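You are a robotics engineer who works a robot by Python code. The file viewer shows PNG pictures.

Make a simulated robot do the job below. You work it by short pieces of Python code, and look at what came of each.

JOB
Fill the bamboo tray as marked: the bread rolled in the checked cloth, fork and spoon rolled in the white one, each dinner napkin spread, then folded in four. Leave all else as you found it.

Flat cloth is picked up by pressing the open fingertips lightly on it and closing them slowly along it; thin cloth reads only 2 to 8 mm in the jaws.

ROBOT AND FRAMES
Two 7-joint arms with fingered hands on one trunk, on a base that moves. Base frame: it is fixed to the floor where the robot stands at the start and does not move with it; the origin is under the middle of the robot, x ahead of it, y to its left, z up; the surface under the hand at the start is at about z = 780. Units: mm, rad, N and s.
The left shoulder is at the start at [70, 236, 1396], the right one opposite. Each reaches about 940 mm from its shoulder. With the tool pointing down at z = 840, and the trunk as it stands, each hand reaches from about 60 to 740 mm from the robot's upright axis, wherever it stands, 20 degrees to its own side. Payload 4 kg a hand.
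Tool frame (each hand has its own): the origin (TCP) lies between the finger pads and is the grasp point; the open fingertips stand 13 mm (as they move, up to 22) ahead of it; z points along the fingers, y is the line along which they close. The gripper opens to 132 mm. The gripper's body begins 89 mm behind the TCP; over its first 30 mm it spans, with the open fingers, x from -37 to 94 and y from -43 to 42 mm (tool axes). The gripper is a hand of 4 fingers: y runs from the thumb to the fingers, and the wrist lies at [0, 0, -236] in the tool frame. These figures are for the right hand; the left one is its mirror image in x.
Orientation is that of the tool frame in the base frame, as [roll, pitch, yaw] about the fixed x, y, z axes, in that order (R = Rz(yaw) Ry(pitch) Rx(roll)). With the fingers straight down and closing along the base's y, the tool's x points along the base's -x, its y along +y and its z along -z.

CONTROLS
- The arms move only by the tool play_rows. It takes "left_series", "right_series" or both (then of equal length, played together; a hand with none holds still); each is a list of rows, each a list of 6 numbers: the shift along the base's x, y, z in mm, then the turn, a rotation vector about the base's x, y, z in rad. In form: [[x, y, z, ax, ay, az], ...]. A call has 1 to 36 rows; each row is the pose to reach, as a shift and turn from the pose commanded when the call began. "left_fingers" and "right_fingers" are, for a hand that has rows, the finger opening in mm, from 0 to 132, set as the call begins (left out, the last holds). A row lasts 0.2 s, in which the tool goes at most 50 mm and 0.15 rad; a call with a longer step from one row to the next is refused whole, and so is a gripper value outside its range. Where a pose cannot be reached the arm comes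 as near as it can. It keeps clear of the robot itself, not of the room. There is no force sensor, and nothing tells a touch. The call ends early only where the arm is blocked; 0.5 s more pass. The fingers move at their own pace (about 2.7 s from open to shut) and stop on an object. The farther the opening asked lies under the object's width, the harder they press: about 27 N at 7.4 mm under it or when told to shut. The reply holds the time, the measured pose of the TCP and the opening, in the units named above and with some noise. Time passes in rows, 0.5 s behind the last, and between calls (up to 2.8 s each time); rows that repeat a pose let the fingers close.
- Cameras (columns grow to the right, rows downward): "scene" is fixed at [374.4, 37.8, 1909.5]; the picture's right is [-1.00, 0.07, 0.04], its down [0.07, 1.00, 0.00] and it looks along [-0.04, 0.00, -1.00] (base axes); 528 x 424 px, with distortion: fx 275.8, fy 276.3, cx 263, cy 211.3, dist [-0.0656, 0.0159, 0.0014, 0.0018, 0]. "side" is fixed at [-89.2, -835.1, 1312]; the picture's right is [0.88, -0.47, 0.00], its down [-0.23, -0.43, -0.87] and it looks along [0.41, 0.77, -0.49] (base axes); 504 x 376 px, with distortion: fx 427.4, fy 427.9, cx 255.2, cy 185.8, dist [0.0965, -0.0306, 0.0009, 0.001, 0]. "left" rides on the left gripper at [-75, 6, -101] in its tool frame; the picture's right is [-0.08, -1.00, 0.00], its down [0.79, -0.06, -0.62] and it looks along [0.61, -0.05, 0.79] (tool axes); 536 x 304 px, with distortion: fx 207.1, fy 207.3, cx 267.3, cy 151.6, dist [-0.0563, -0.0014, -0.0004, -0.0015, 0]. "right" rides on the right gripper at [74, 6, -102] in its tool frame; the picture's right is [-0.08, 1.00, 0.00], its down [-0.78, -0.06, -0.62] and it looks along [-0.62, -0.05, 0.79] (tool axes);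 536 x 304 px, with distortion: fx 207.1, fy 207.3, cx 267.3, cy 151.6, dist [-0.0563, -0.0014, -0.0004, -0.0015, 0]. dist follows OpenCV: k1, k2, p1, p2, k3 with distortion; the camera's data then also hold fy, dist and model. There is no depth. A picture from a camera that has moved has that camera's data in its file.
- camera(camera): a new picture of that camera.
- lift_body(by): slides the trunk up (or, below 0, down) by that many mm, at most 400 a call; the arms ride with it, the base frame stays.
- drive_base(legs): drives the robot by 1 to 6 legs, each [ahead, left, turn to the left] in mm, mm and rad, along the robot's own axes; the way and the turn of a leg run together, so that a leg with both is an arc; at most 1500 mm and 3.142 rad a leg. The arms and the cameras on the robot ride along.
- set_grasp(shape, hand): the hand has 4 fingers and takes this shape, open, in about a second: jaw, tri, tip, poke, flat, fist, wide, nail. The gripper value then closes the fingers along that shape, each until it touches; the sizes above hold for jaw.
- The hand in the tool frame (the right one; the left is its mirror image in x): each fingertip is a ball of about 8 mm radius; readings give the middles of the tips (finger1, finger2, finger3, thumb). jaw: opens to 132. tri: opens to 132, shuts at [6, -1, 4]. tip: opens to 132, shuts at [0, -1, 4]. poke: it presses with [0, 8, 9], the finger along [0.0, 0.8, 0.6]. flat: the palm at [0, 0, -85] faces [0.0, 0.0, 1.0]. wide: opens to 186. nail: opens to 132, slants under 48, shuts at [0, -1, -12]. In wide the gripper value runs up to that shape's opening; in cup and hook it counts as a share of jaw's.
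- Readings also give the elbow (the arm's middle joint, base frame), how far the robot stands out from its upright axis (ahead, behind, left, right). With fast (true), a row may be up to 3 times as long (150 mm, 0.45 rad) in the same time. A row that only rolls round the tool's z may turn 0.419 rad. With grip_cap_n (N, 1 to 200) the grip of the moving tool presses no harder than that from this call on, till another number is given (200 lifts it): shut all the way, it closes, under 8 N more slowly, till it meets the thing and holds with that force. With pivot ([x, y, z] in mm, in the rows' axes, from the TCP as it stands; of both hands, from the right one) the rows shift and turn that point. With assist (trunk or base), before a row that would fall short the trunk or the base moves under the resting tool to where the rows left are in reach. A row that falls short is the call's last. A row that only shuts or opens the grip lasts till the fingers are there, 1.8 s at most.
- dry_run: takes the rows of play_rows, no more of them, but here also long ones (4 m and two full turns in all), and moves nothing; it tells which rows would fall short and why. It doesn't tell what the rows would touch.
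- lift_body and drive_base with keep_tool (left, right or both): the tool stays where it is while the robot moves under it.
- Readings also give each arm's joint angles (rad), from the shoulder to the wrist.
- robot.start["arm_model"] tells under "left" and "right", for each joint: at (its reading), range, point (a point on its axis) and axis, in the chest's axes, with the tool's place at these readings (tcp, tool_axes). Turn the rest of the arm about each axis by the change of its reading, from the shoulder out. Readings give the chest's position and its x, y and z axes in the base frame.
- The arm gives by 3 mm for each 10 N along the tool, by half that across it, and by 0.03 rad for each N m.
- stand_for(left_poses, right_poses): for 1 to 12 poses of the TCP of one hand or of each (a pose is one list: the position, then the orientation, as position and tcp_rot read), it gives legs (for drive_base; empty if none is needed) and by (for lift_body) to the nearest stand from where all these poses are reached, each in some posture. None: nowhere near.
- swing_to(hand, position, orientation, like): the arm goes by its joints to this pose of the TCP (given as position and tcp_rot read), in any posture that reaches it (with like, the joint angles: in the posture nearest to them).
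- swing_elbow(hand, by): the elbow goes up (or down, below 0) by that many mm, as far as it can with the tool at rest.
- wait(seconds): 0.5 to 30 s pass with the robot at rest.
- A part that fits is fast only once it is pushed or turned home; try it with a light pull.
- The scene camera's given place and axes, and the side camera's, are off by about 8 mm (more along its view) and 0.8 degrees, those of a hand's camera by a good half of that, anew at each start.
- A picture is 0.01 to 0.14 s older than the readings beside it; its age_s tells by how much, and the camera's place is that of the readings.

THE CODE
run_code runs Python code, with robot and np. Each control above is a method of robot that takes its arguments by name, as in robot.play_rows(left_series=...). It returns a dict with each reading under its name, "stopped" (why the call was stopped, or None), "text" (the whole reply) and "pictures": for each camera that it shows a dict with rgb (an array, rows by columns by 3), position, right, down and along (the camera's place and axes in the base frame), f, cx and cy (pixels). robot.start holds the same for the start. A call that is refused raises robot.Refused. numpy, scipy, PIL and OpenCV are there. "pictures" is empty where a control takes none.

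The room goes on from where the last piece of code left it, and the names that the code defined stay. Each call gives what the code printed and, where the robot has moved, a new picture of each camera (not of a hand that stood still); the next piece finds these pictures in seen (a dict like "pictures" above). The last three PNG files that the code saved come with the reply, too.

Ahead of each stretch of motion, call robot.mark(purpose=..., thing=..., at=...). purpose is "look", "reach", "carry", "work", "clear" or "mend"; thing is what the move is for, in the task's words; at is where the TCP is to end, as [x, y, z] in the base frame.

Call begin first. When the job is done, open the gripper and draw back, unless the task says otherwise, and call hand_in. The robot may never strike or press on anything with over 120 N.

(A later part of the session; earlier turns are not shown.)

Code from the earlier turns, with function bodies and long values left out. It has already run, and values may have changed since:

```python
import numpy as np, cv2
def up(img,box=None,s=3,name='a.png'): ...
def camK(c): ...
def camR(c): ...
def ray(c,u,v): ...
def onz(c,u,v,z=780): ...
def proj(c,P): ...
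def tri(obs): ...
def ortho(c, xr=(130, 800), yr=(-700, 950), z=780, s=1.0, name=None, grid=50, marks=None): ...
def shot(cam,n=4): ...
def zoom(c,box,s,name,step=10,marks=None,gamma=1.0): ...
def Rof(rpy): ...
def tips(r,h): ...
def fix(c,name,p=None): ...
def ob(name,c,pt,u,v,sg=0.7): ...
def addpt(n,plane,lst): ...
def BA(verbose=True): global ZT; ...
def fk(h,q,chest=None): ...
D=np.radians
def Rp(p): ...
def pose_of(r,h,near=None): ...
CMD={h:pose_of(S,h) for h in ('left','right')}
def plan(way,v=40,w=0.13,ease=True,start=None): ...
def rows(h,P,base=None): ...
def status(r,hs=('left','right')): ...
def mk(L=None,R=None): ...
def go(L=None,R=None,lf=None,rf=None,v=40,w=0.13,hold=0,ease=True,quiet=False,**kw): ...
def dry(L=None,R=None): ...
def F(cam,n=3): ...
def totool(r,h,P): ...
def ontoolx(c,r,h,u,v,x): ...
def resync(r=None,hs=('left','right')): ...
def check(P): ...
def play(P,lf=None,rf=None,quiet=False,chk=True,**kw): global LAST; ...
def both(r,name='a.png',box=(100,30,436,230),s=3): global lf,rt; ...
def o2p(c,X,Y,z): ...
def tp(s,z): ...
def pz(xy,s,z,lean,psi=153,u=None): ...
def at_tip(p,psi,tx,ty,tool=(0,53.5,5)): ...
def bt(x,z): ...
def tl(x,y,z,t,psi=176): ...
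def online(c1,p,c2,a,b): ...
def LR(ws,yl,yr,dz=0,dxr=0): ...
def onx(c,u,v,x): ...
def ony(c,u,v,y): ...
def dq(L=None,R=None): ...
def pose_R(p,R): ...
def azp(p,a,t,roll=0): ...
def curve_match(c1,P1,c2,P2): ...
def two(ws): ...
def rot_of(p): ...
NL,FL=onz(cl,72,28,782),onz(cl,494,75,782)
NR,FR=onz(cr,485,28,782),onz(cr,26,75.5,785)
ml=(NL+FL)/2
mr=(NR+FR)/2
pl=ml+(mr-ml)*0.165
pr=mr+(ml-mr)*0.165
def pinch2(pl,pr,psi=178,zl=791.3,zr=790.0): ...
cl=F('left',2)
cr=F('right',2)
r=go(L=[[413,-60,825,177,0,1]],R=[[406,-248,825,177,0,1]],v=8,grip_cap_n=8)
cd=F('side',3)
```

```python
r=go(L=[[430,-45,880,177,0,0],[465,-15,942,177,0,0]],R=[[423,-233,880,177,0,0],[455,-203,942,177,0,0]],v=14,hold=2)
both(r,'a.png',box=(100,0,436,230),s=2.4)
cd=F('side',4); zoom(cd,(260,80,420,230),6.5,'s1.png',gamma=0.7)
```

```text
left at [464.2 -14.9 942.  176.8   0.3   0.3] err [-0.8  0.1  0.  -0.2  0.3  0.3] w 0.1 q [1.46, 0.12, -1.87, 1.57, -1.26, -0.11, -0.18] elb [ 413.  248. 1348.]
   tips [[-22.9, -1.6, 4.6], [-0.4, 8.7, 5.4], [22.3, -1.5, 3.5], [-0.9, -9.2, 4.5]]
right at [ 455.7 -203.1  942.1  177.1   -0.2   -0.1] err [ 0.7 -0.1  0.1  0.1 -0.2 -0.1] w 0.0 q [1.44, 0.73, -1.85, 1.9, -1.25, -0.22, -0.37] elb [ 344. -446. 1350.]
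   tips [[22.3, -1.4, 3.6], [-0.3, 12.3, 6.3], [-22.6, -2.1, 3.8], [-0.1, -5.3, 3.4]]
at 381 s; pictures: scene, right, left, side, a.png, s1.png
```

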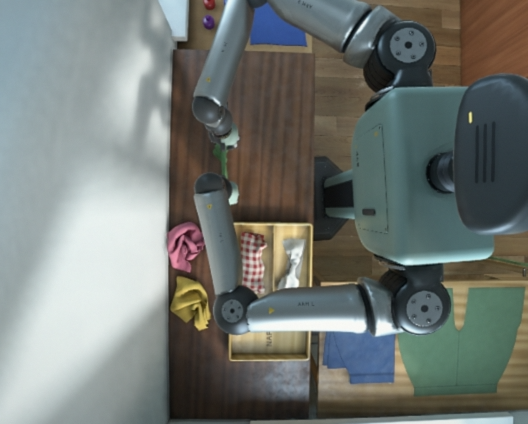

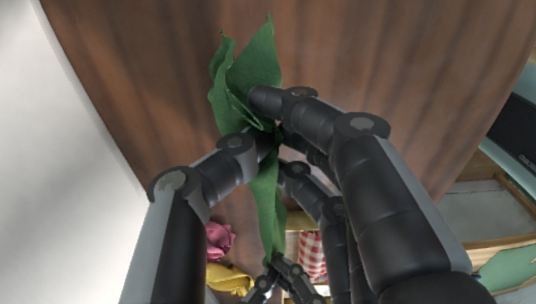

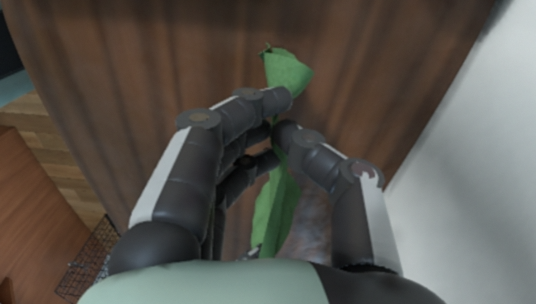

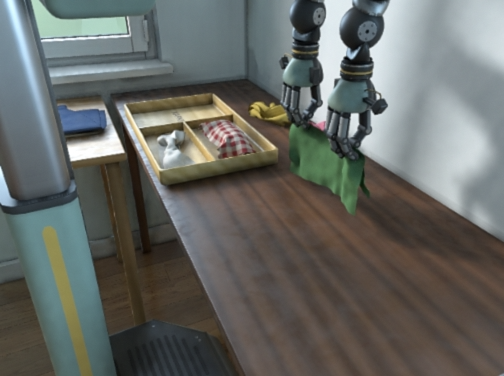

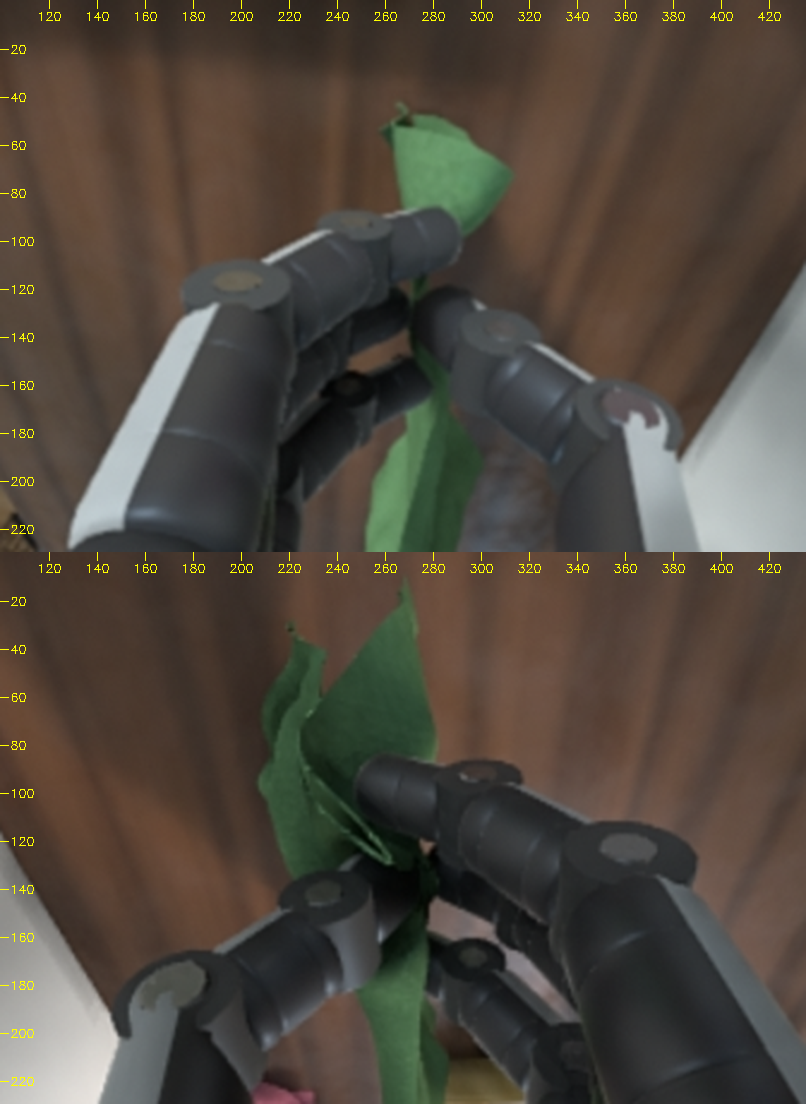

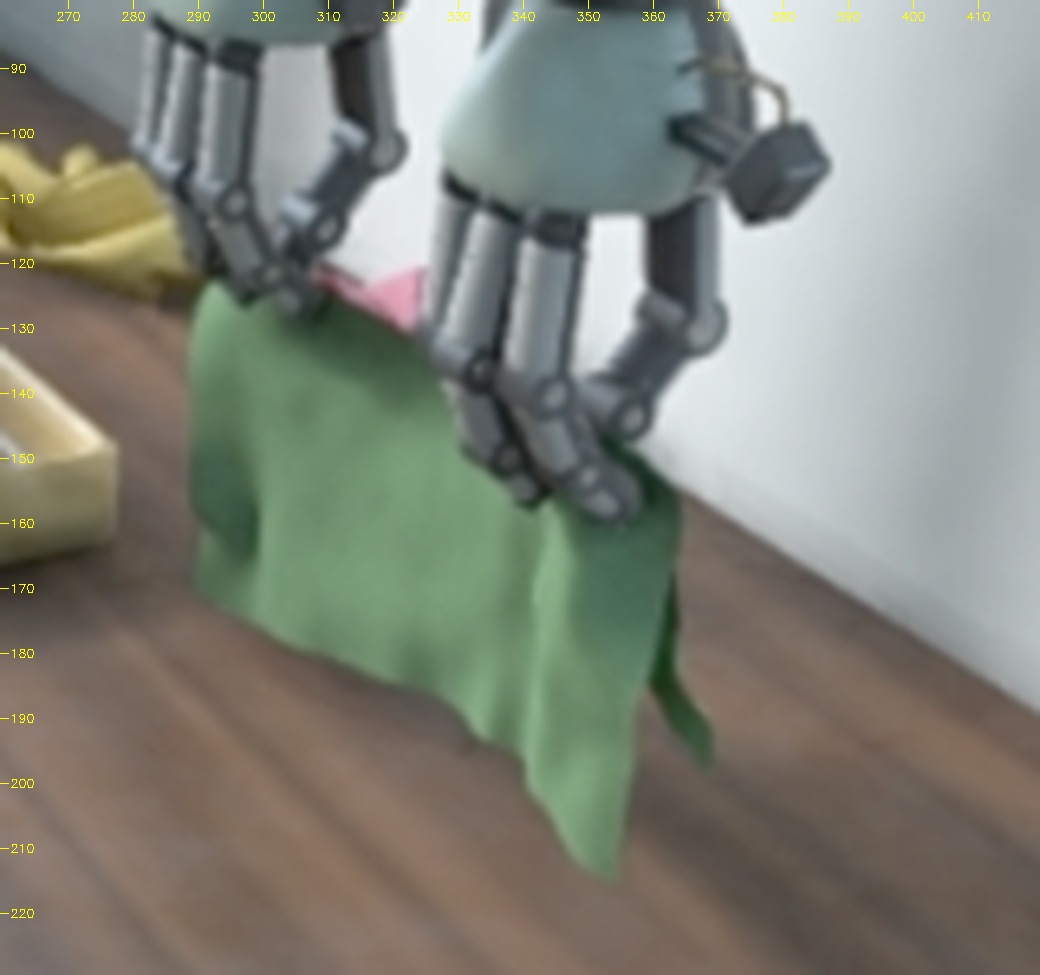

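```python
def two2(ws,dl=(0,0),yl=-15,yr=-203,dxr=-9,psi=177):
    return dict(L=[[w[0],yl,w[1],psi,0,w[2]] for w in ws],R=[[w[0]+dxr,yr,w[1],psi,0,w[2]] for w in ws])
K=two2([(452,922,-3),(422,888,-7),(352,812,-15),(330,801,-18)],yl=-13,yr=-205); print(dq(K['L'],K['R']))
r=go(**K,v=16)
cs=F('scene',4); cd=F('side',3)
ortho(cs,(260,560),(-300,80),783,2.7,'o1.png',50)
both(r,'a.png',box=(60,0,536,280),s=2)
zoom(cd,(230,130,400,260),6,'s1.png',gamma=0.7)
```

```text
OK
left at [328.1 -13.4 800.9 177.    0.1 -18. ] err [-1.9 -0.4 -0.1 -0.   0.1  0. ] w 0.1 q [1.13, -0.01, -2.18, 1.74, -1.13, -0.84, 0.17] elb [ 374.  205. 1230.]
   tips [[-22.9, -1.6, 4.6], [1.0, 7.7, 7.0], [22.3, -1.5, 3.5], [-0.9, -9.2, 4.5]]
right at [ 322.2 -204.3  802.8  177.2   -0.   -18. ] err [ 1.2  0.7  1.8  0.2 -0.  -0. ] w 0.0 q [1.04, 0.83, -2.17, 2.08, -0.46, -1.01, -0.73] elb [ 279. -473. 1252.]
   tips [[22.2, -2.0, 4.2], [-0.3, 12.3, 6.3], [-22.6, -2.1, 3.8], [-0.1, -5.3, 3.4]]
at 384 s; pictures: scene, right, left, side, o1.png, a.png, s1.png
```

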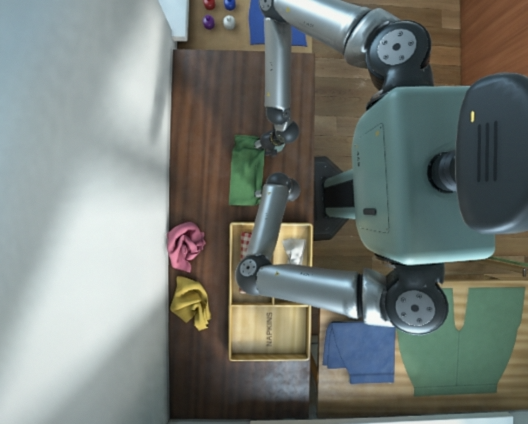

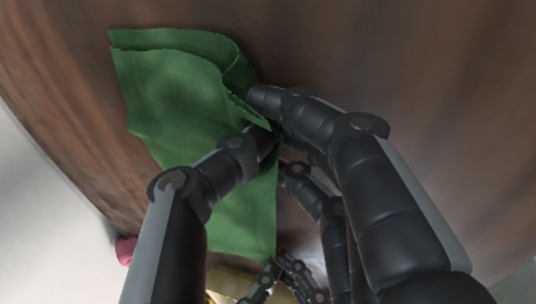

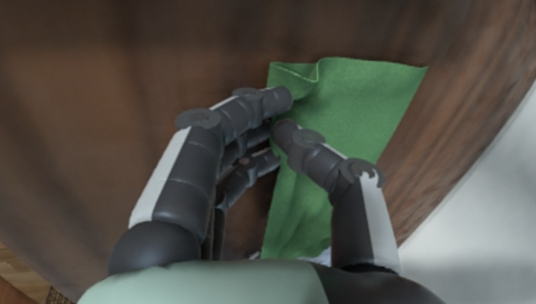

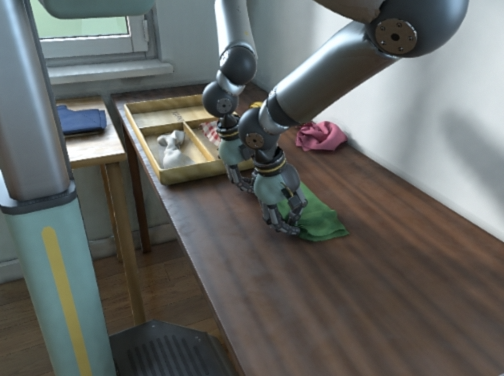

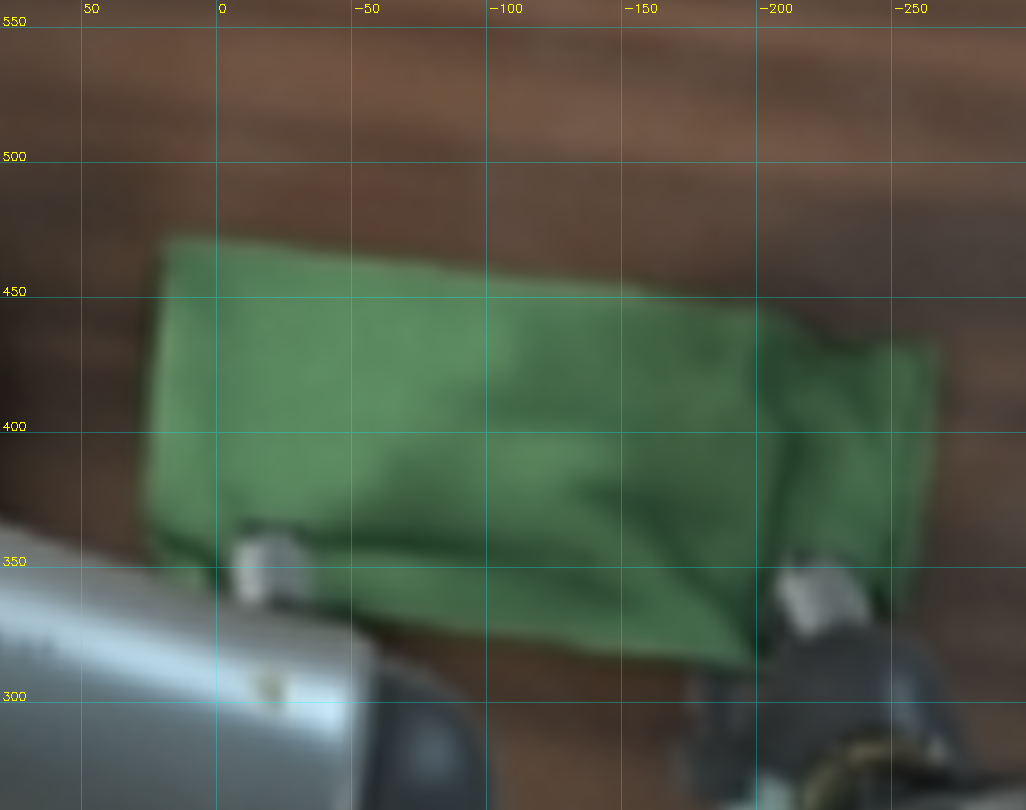

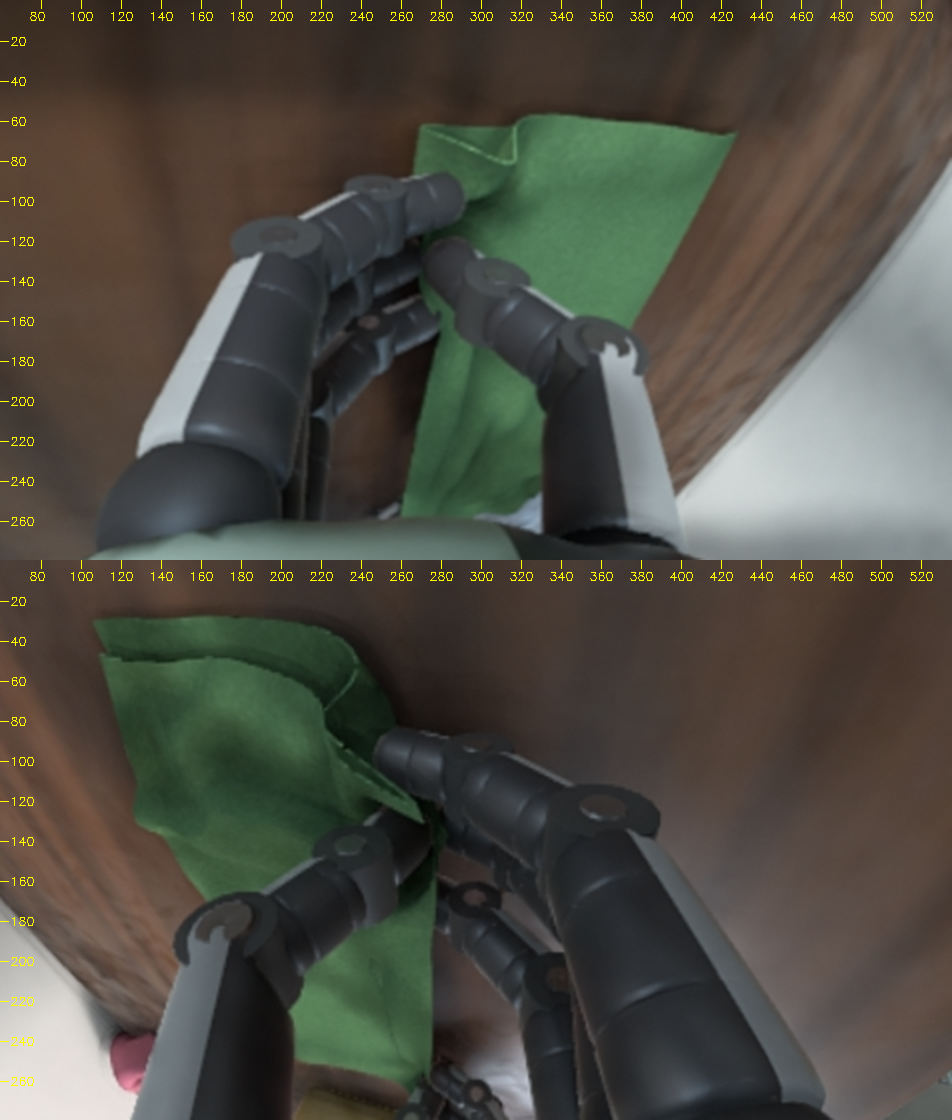

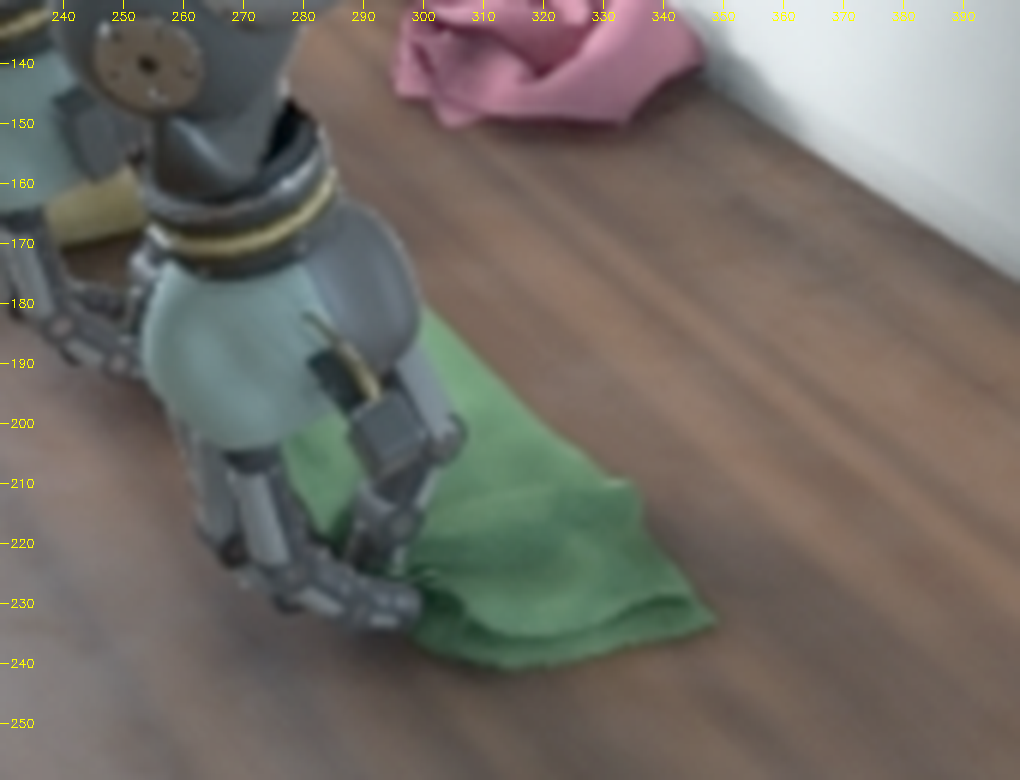

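```python
robot.mark(purpose='clear',thing='green napkin',at=[320,-110,860])
K=two2([(324,806,-18)],yl=-12,yr=-206)
r=go(**K,lf=34,rf=34,v=2.5,ease=False,hold=2,quiet=True)
r=go(L=[[312,-12,826,177,0,-12],[325,10,870,150,0,-3],[370,30,890,110,0,0]],R=[[302,-207,826,177,0,-12],[310,-260,875,178,0,-3],[390,-380,920,180,10,0]],v=[12,30,35])
cs=F('scene',4); cd=F('side',3)
ortho(cs,(260,560),(-300,80),783,2.7,'o1.png',50)
both(r,'a.png',box=(0,0,536,280),s=2)
zoom(cd,(230,130,400,260),6,'s1.png',gamma=0.7)
```

```text
left at [370.   30.  891.6 110.    0.4   0.1] err [0.  0.  1.6 0.  0.4 0.1] w 34.5 q [1.47, 0.18, -2.12, 1.88, -1.06, -0.26, -1.13] elb [ 412.  270. 1347.]
   tips [[-22.4, 24.5, 5.7], [0.3, 24.9, 4.8], [23.2, 25.0, 5.1], [0.4, -25.8, 3.3]]
right at [ 390.8 -381.2  923.3  180.4   10.    -0.2] err [ 0.8 -1.2  3.3  0.4  0.  -0.2] w 33.9 q [1.36, 1.34, -1.87, 1.93, -1.01, -0.07, -1.04] elb [ 174. -566. 1363.]
   tips [[23.2, 25.1, 5.2], [-0.2, 24.7, 5.9], [-23.4, 25.5, 5.7], [-0.5, -25.8, 4.0]]
at 389 s; pictures: scene, right, left, side, o1.png, a.png, s1.png
```

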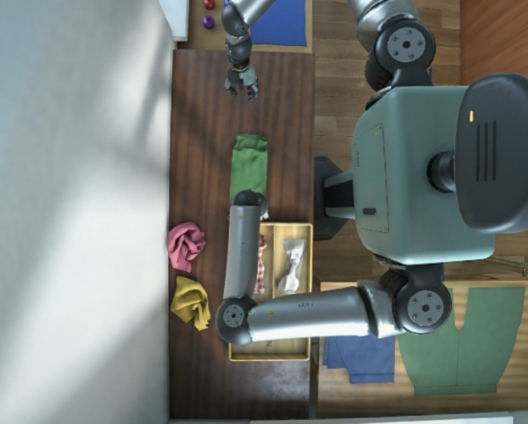

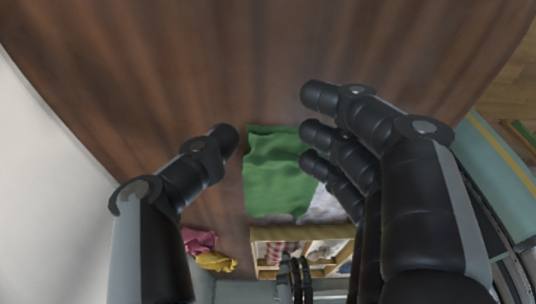

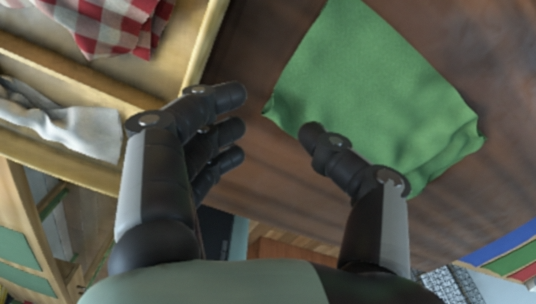

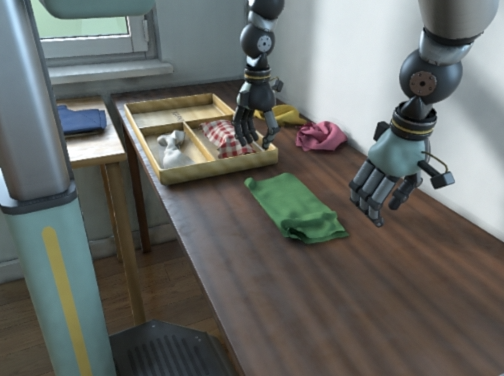

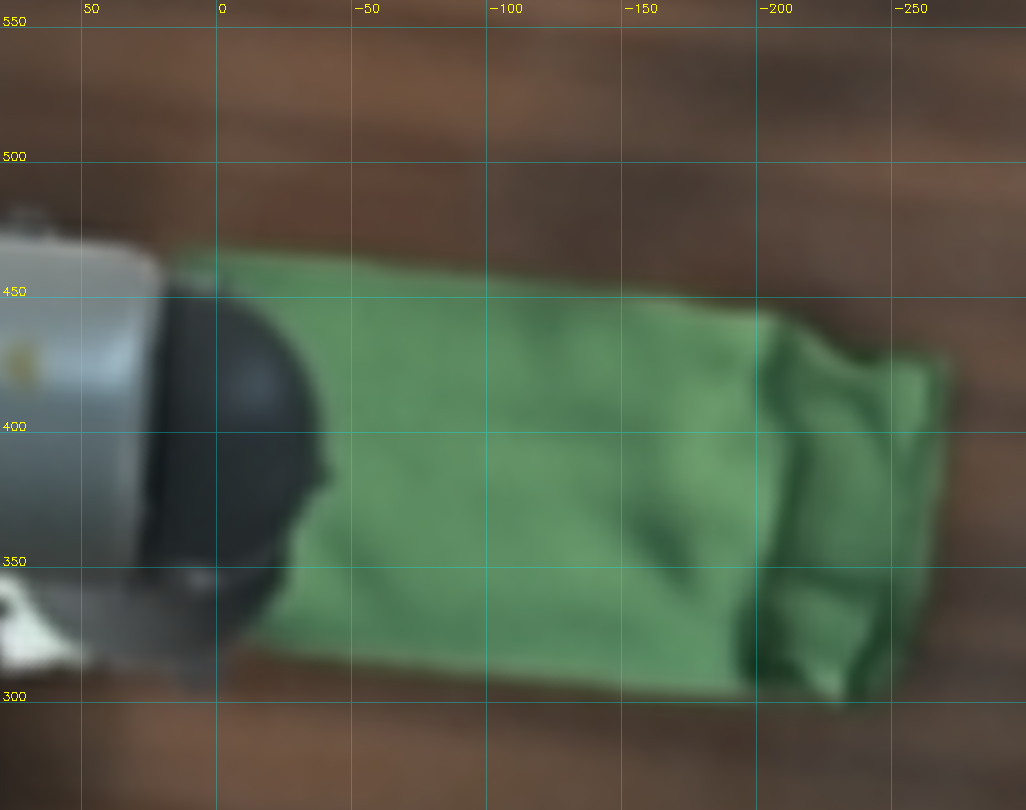

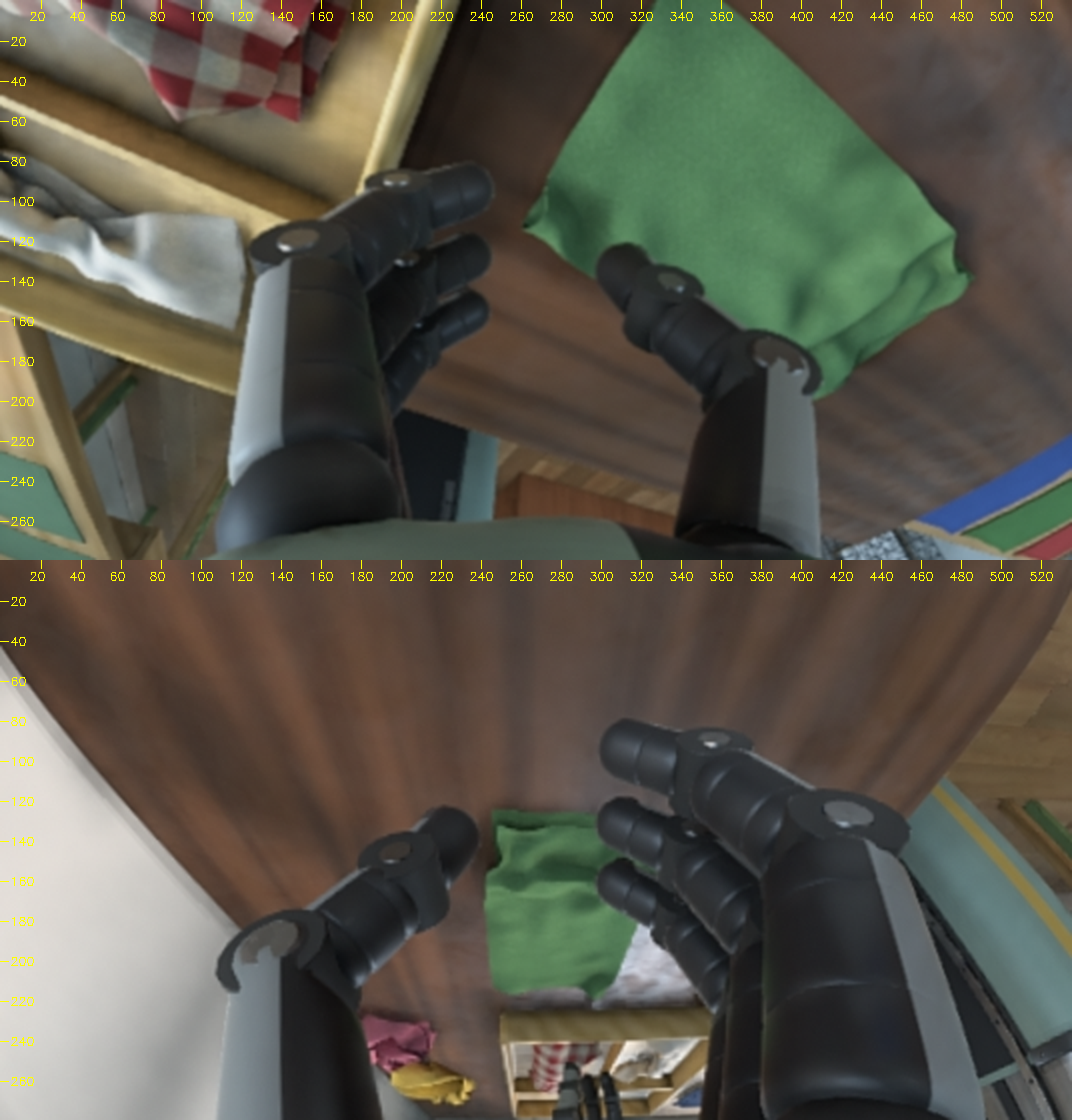

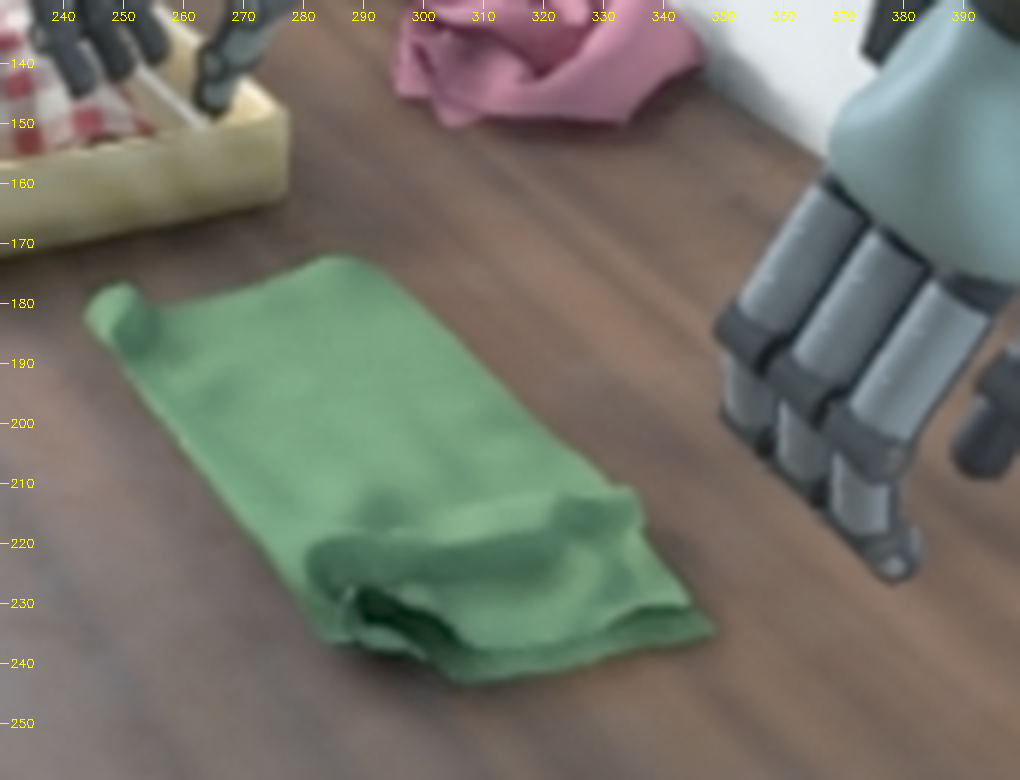

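```python
robot.mark(purpose='reach',thing='green napkin',at=[383,-116,792])
r=go(L=[[382,-80,858,92,1,0],[383,-115,808,84.5,1.5,0]],lf=54,v=[35,16],grip_cap_n=7.5)
cl=F('left',3); zoom(cl,(0,0,536,304),2,'l.png',gamma=0.8)
```

```text
left at [ 382.8 -114.7  807.8   84.8    1.5    0.2] err [-0.2  0.3 -0.2  0.3 -0.   0.2] w 53.9 q [1.19, -0.24, -2.05, 1.2, -1.11, -0.21, -1.75] elb [ 370.  127. 1257.]
   tips [[-23.6, 34.4, 5.2], [0.2, 35.2, 4.9], [23.2, 34.0, 5.5], [-0.3, -35.6, 2.7]]
at 391 s; pictures: scene, left, side, l.png
```

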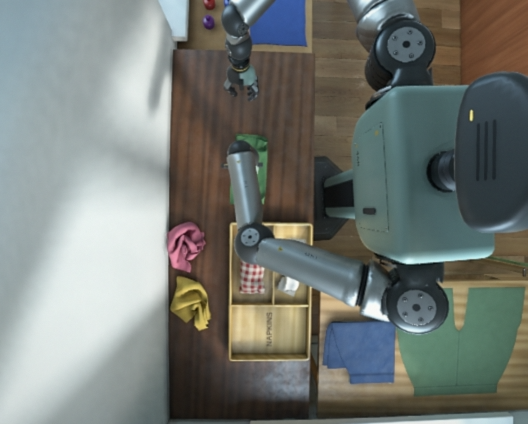

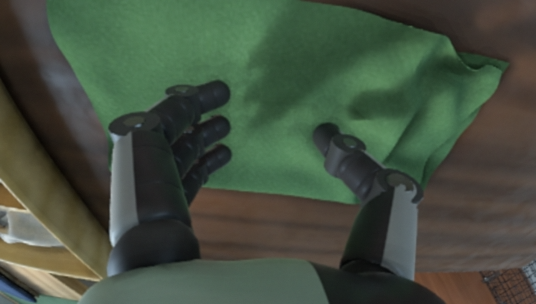

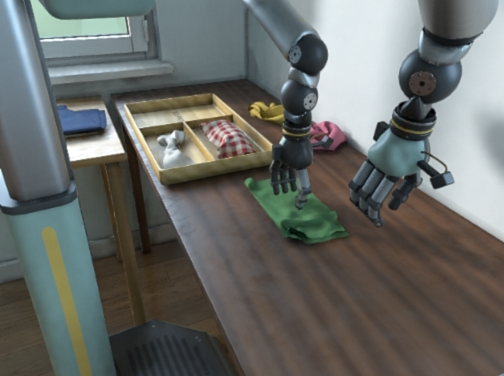

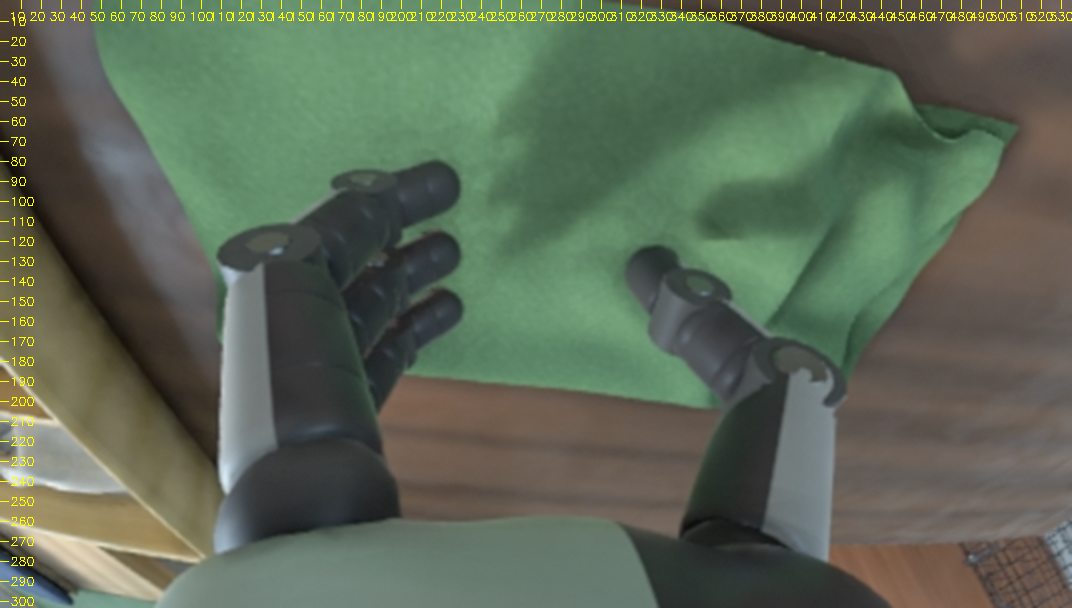

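```python
T=np.array(r['left_position']); ax=np.array([np.cos(D(84.5)),np.sin(D(84.5)),0]); cx=np.array([ax[1],-ax[0],0])
for nm,uv,z in [('L',(48,25),784),('L',(70,60),784),('L',(95,105),784),('R',(509,61),783),('R',(478,108),784),('R',(425,175),785),('near',(280,195),784),('far',(350,8),784)]:
    p=onz(cl,*uv,z); print(nm,p.round(0),round((p-T)@ax),round((p-T)@cx))
def pinch1(h,p,psi,z,lean=1.5,mv=24):
    u=-np.array([np.cos(D(psi)),np.sin(D(psi))])     # toward the thumb
    tx,ty=-lean*u[1],lean*u[0]
    k='L' if h=='left' else 'R'; f='lf' if h=='left' else 'rf'
    r=go(**{k:[[p[0],p[1],z,psi,tx,ty]]},v=8,quiet=True); print(tips(r,h))
    a=np.array(p[:2])+mv*u
    r=go(**{k:[[a[0],a[1],z,psi,tx,ty]],f:0},v=3.5,ease=False,hold=3,grip_cap_n=7.5); print(tips(r,h)); return r
```

```text
L [451.  22. 784.] 142 54
L [429.  18. 784.] 136 33
L [396.  16. 784.] 131 1
R [ 431. -269.  783.] -149 63
R [ 397. -264.  784.] -148 29
R [ 331. -253.  785.] -143 -39
near [ 300. -123.  784.] -16 -81
far [ 453. -156.  784.] -35 74
at 391 s; pictures: none, as the robot has not moved
```

```python
r=pinch1('left',(381,-117),84.5,791.8,lean=1.3,mv=25)
cl=F('left',2); zoom(cl,(0,0,536,304),2,'l0.png',gamma=0.8)
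robot.mark(purpose='work',thing='green napkin',at=[380,-120,940])
p=CMD['left']
r=go(L=[[p[0],p[1],830,84.5,0,0]],v=8,grip_cap_n=8)
cl=F('left',2); zoom(cl,(0,0,536,304),2,'l.png',gamma=0.8)
cd=F('side',3); zoom(cd,(230,130,400,260),6,'s1.png',gamma=0.7)
```

```text
[[ 406.5  -84.2  790.8]
 [ 383.7  -82.2  790.7]
 [ 360.7  -81.1  790.1]
 [ 377.4 -152.7  791.7]]
left at [ 377.8 -142.3  795.5   84.3    1.4    0.1] err [-0.8 -0.4  3.7 -0.2  0.1  0.2] w 0.1 q [1.11, -0.31, -2.02, 1.05, -1.12, -0.24, -1.83] elb [ 348.  102. 1240.]
   tips [[-23.2, 2.9, 6.3], [-0.3, 9.1, 6.1], [22.9, 7.2, 6.1], [0.0, -10.8, 3.2]]
[[ 401.2 -141.5  789.2]
 [ 379.  -133.1  789.6]
 [ 355.7 -132.7  789.7]
 [ 376.7 -153.   792. ]]
left at [ 379.2 -140.5  829.1   84.2    0.1    0.2] err [ 0.6  1.4 -0.9 -0.3  0.1  0.2] w 0.1 q [1.18, -0.25, -1.96, 1.2, -1.17, -0.25, -1.76] elb [ 366.  122. 1257.]
   tips [[-23.5, -1.7, 4.8], [0.2, 9.4, 4.6], [24.1, 1.6, 4.5], [-0.6, -9.1, 2.6]]
at 399 s; pictures: scene, left, side, l0.png, l.png, s1.png
```

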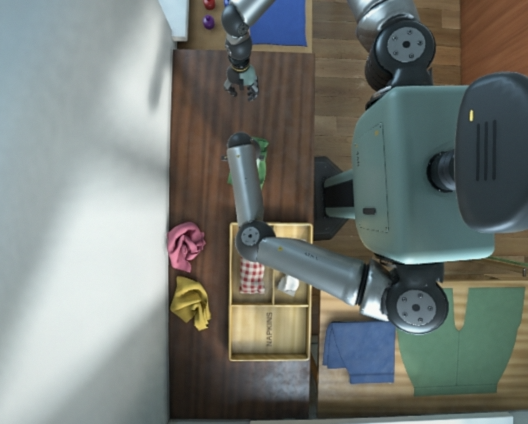

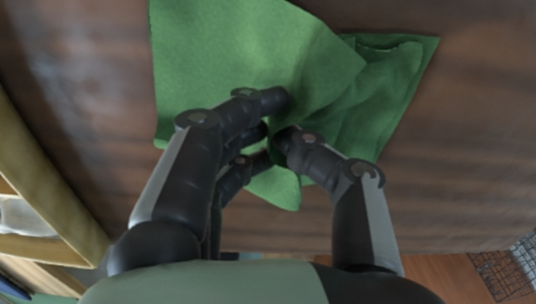

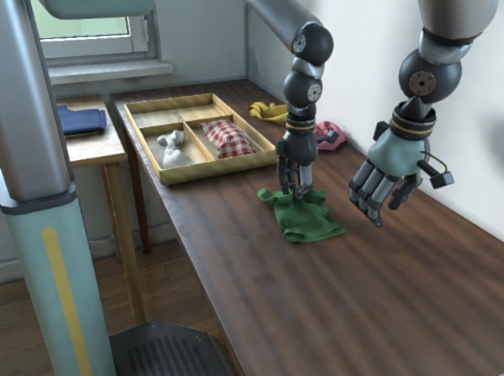

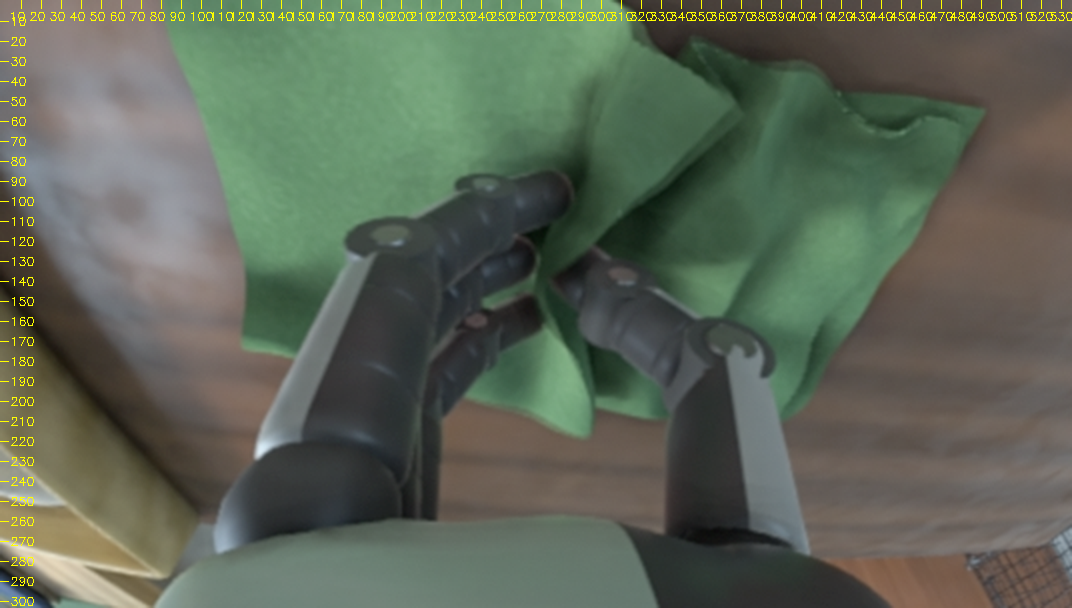

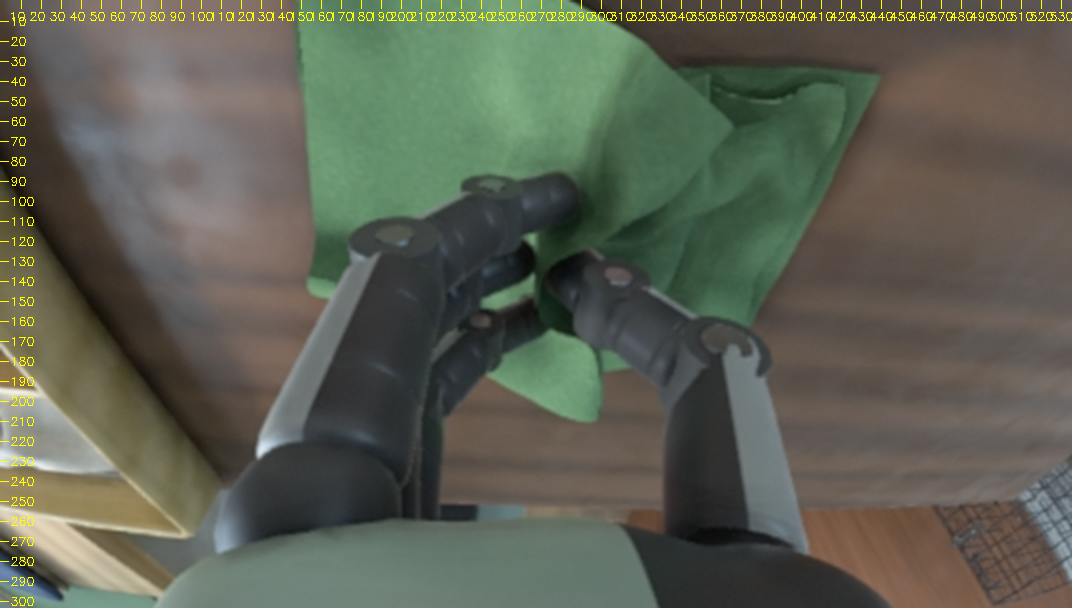

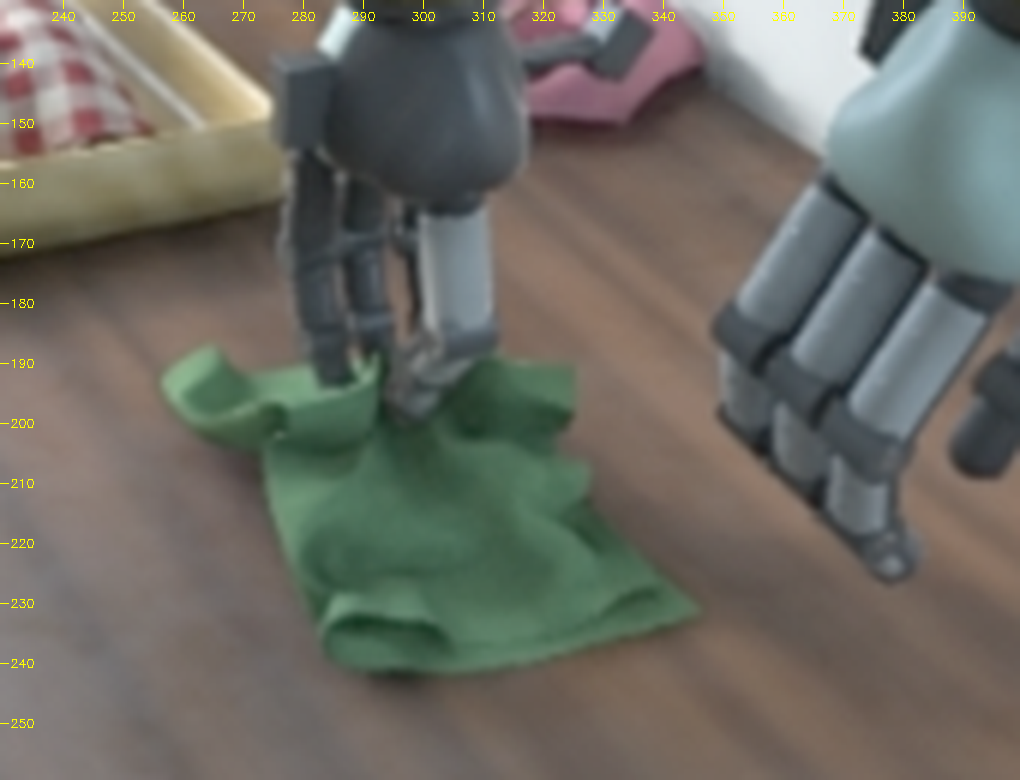

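```python
r=go(L=[[379,-138,885,84.5,0,0],[385,-110,955,84.5,0,0]],v=13,hold=2)
cl=F('left',2); zoom(cl,(100,0,436,240),3,'l.png',gamma=0.8)
cd=F('side',3); zoom(cd,(240,100,380,240),7,'s1.png',gamma=0.7)
cr=F('right',3); zoom(cr,(200,170,360,304),6,'r.png',gamma=0.7)
```

```text
left at [ 386.3 -111.1  955.6   84.2    0.1    0.2] err [ 1.3 -1.1  0.6 -0.3  0.1  0.2] w 0.1 q [1.52, -0.14, -1.92, 1.6, -1.23, -0.07, -1.5] elb [ 409.  155. 1366.]
   tips [[-23.5, -1.7, 4.8], [0.2, 9.4, 4.6], [24.1, 1.6, 4.5], [0.0, -7.4, 1.9]]
at 402 s; pictures: scene, left, side, l.png, s1.png, r.png
```

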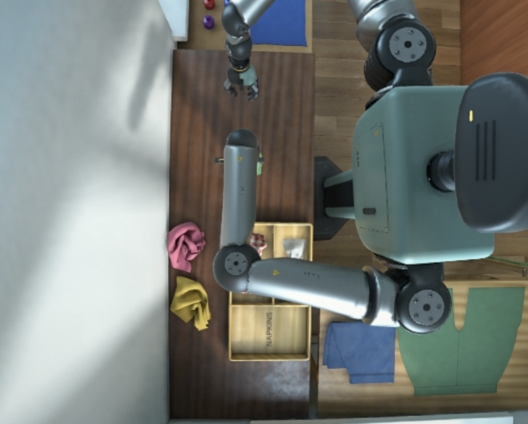

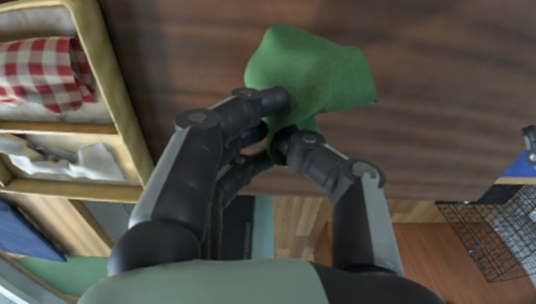

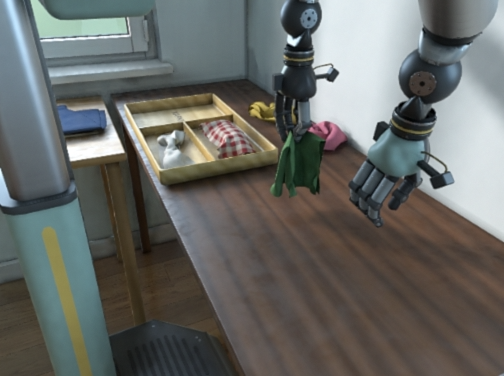

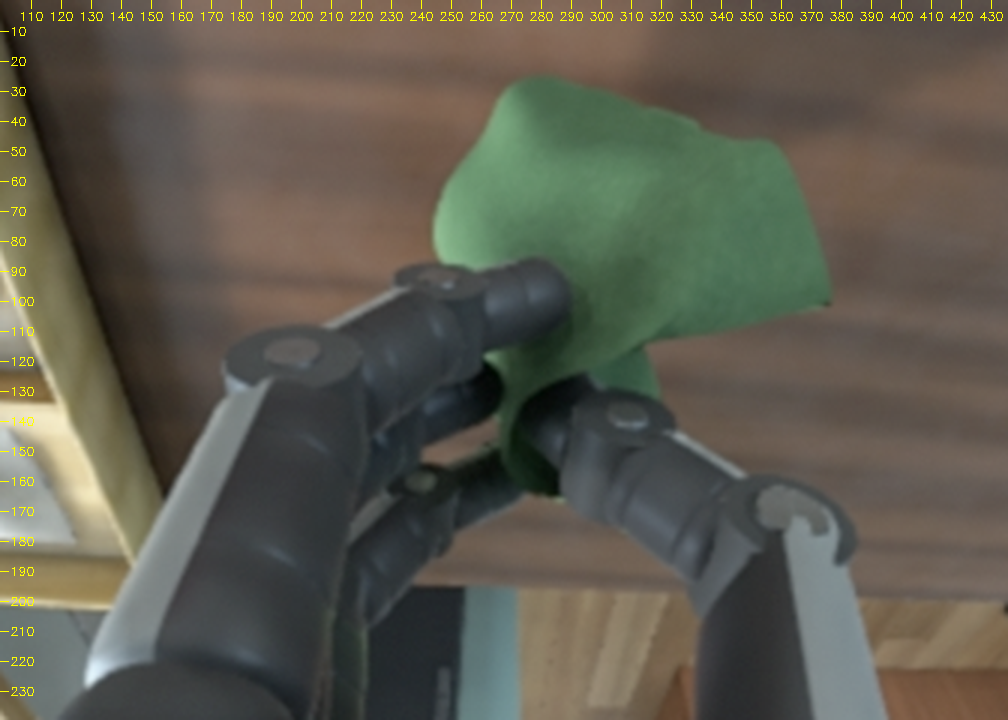

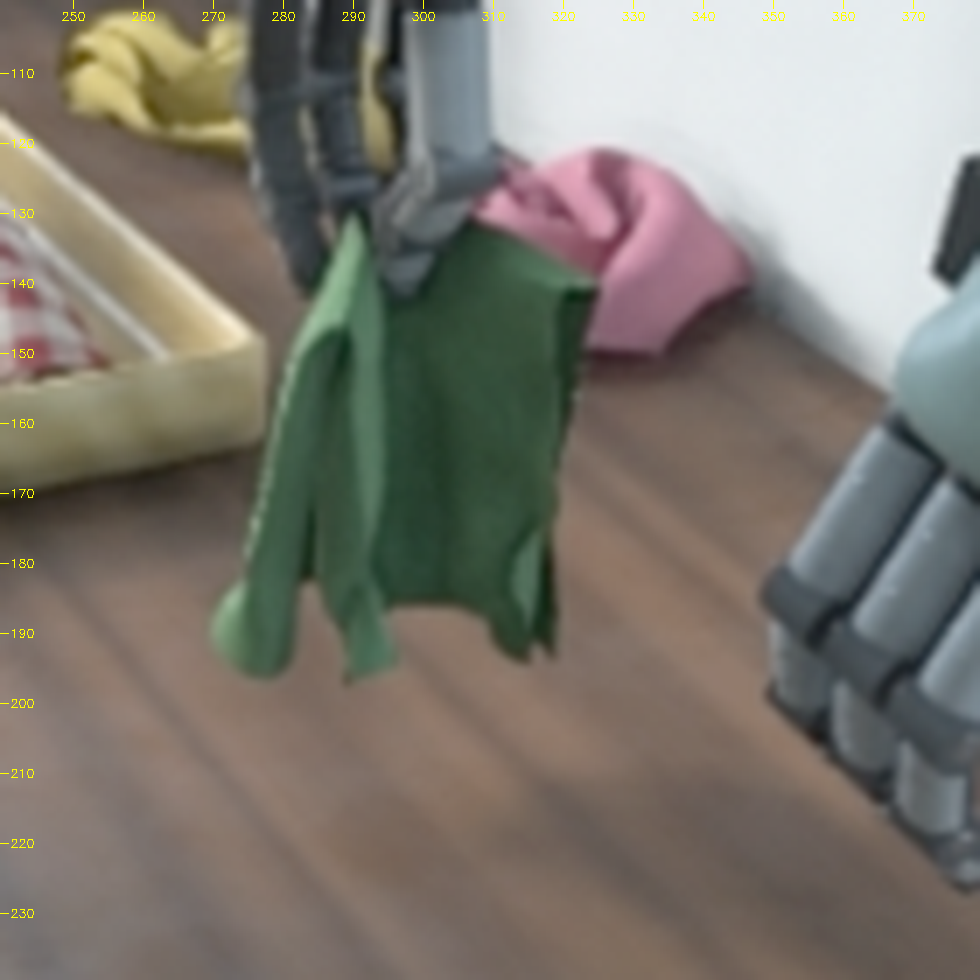

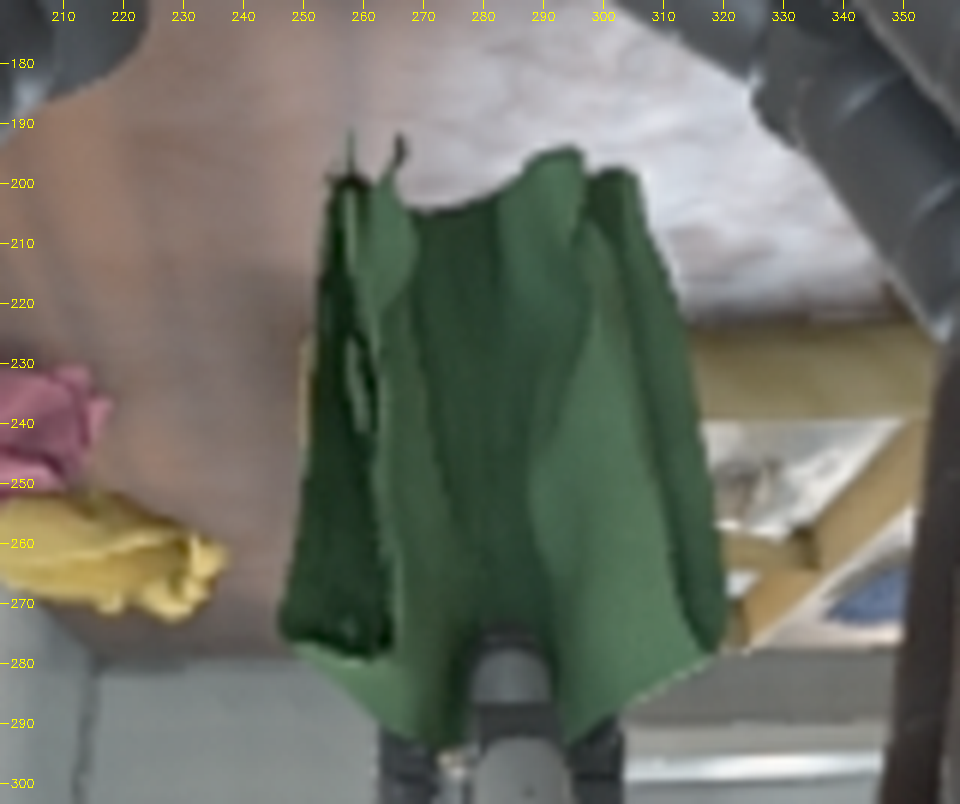

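```python
sc=F('scene'); sd=F('side'); lf=F('left')
ortho(sc,(100,800),(-400,750),800,1.0,'a.png')
zoom(sd,(100,20,400,280),3.5,'b.png',step=20)
zoom(lf,(0,0,536,304),2,'c.png',step=40)
```

```text
at 402 s; pictures: a.png, b.png, c.png
```

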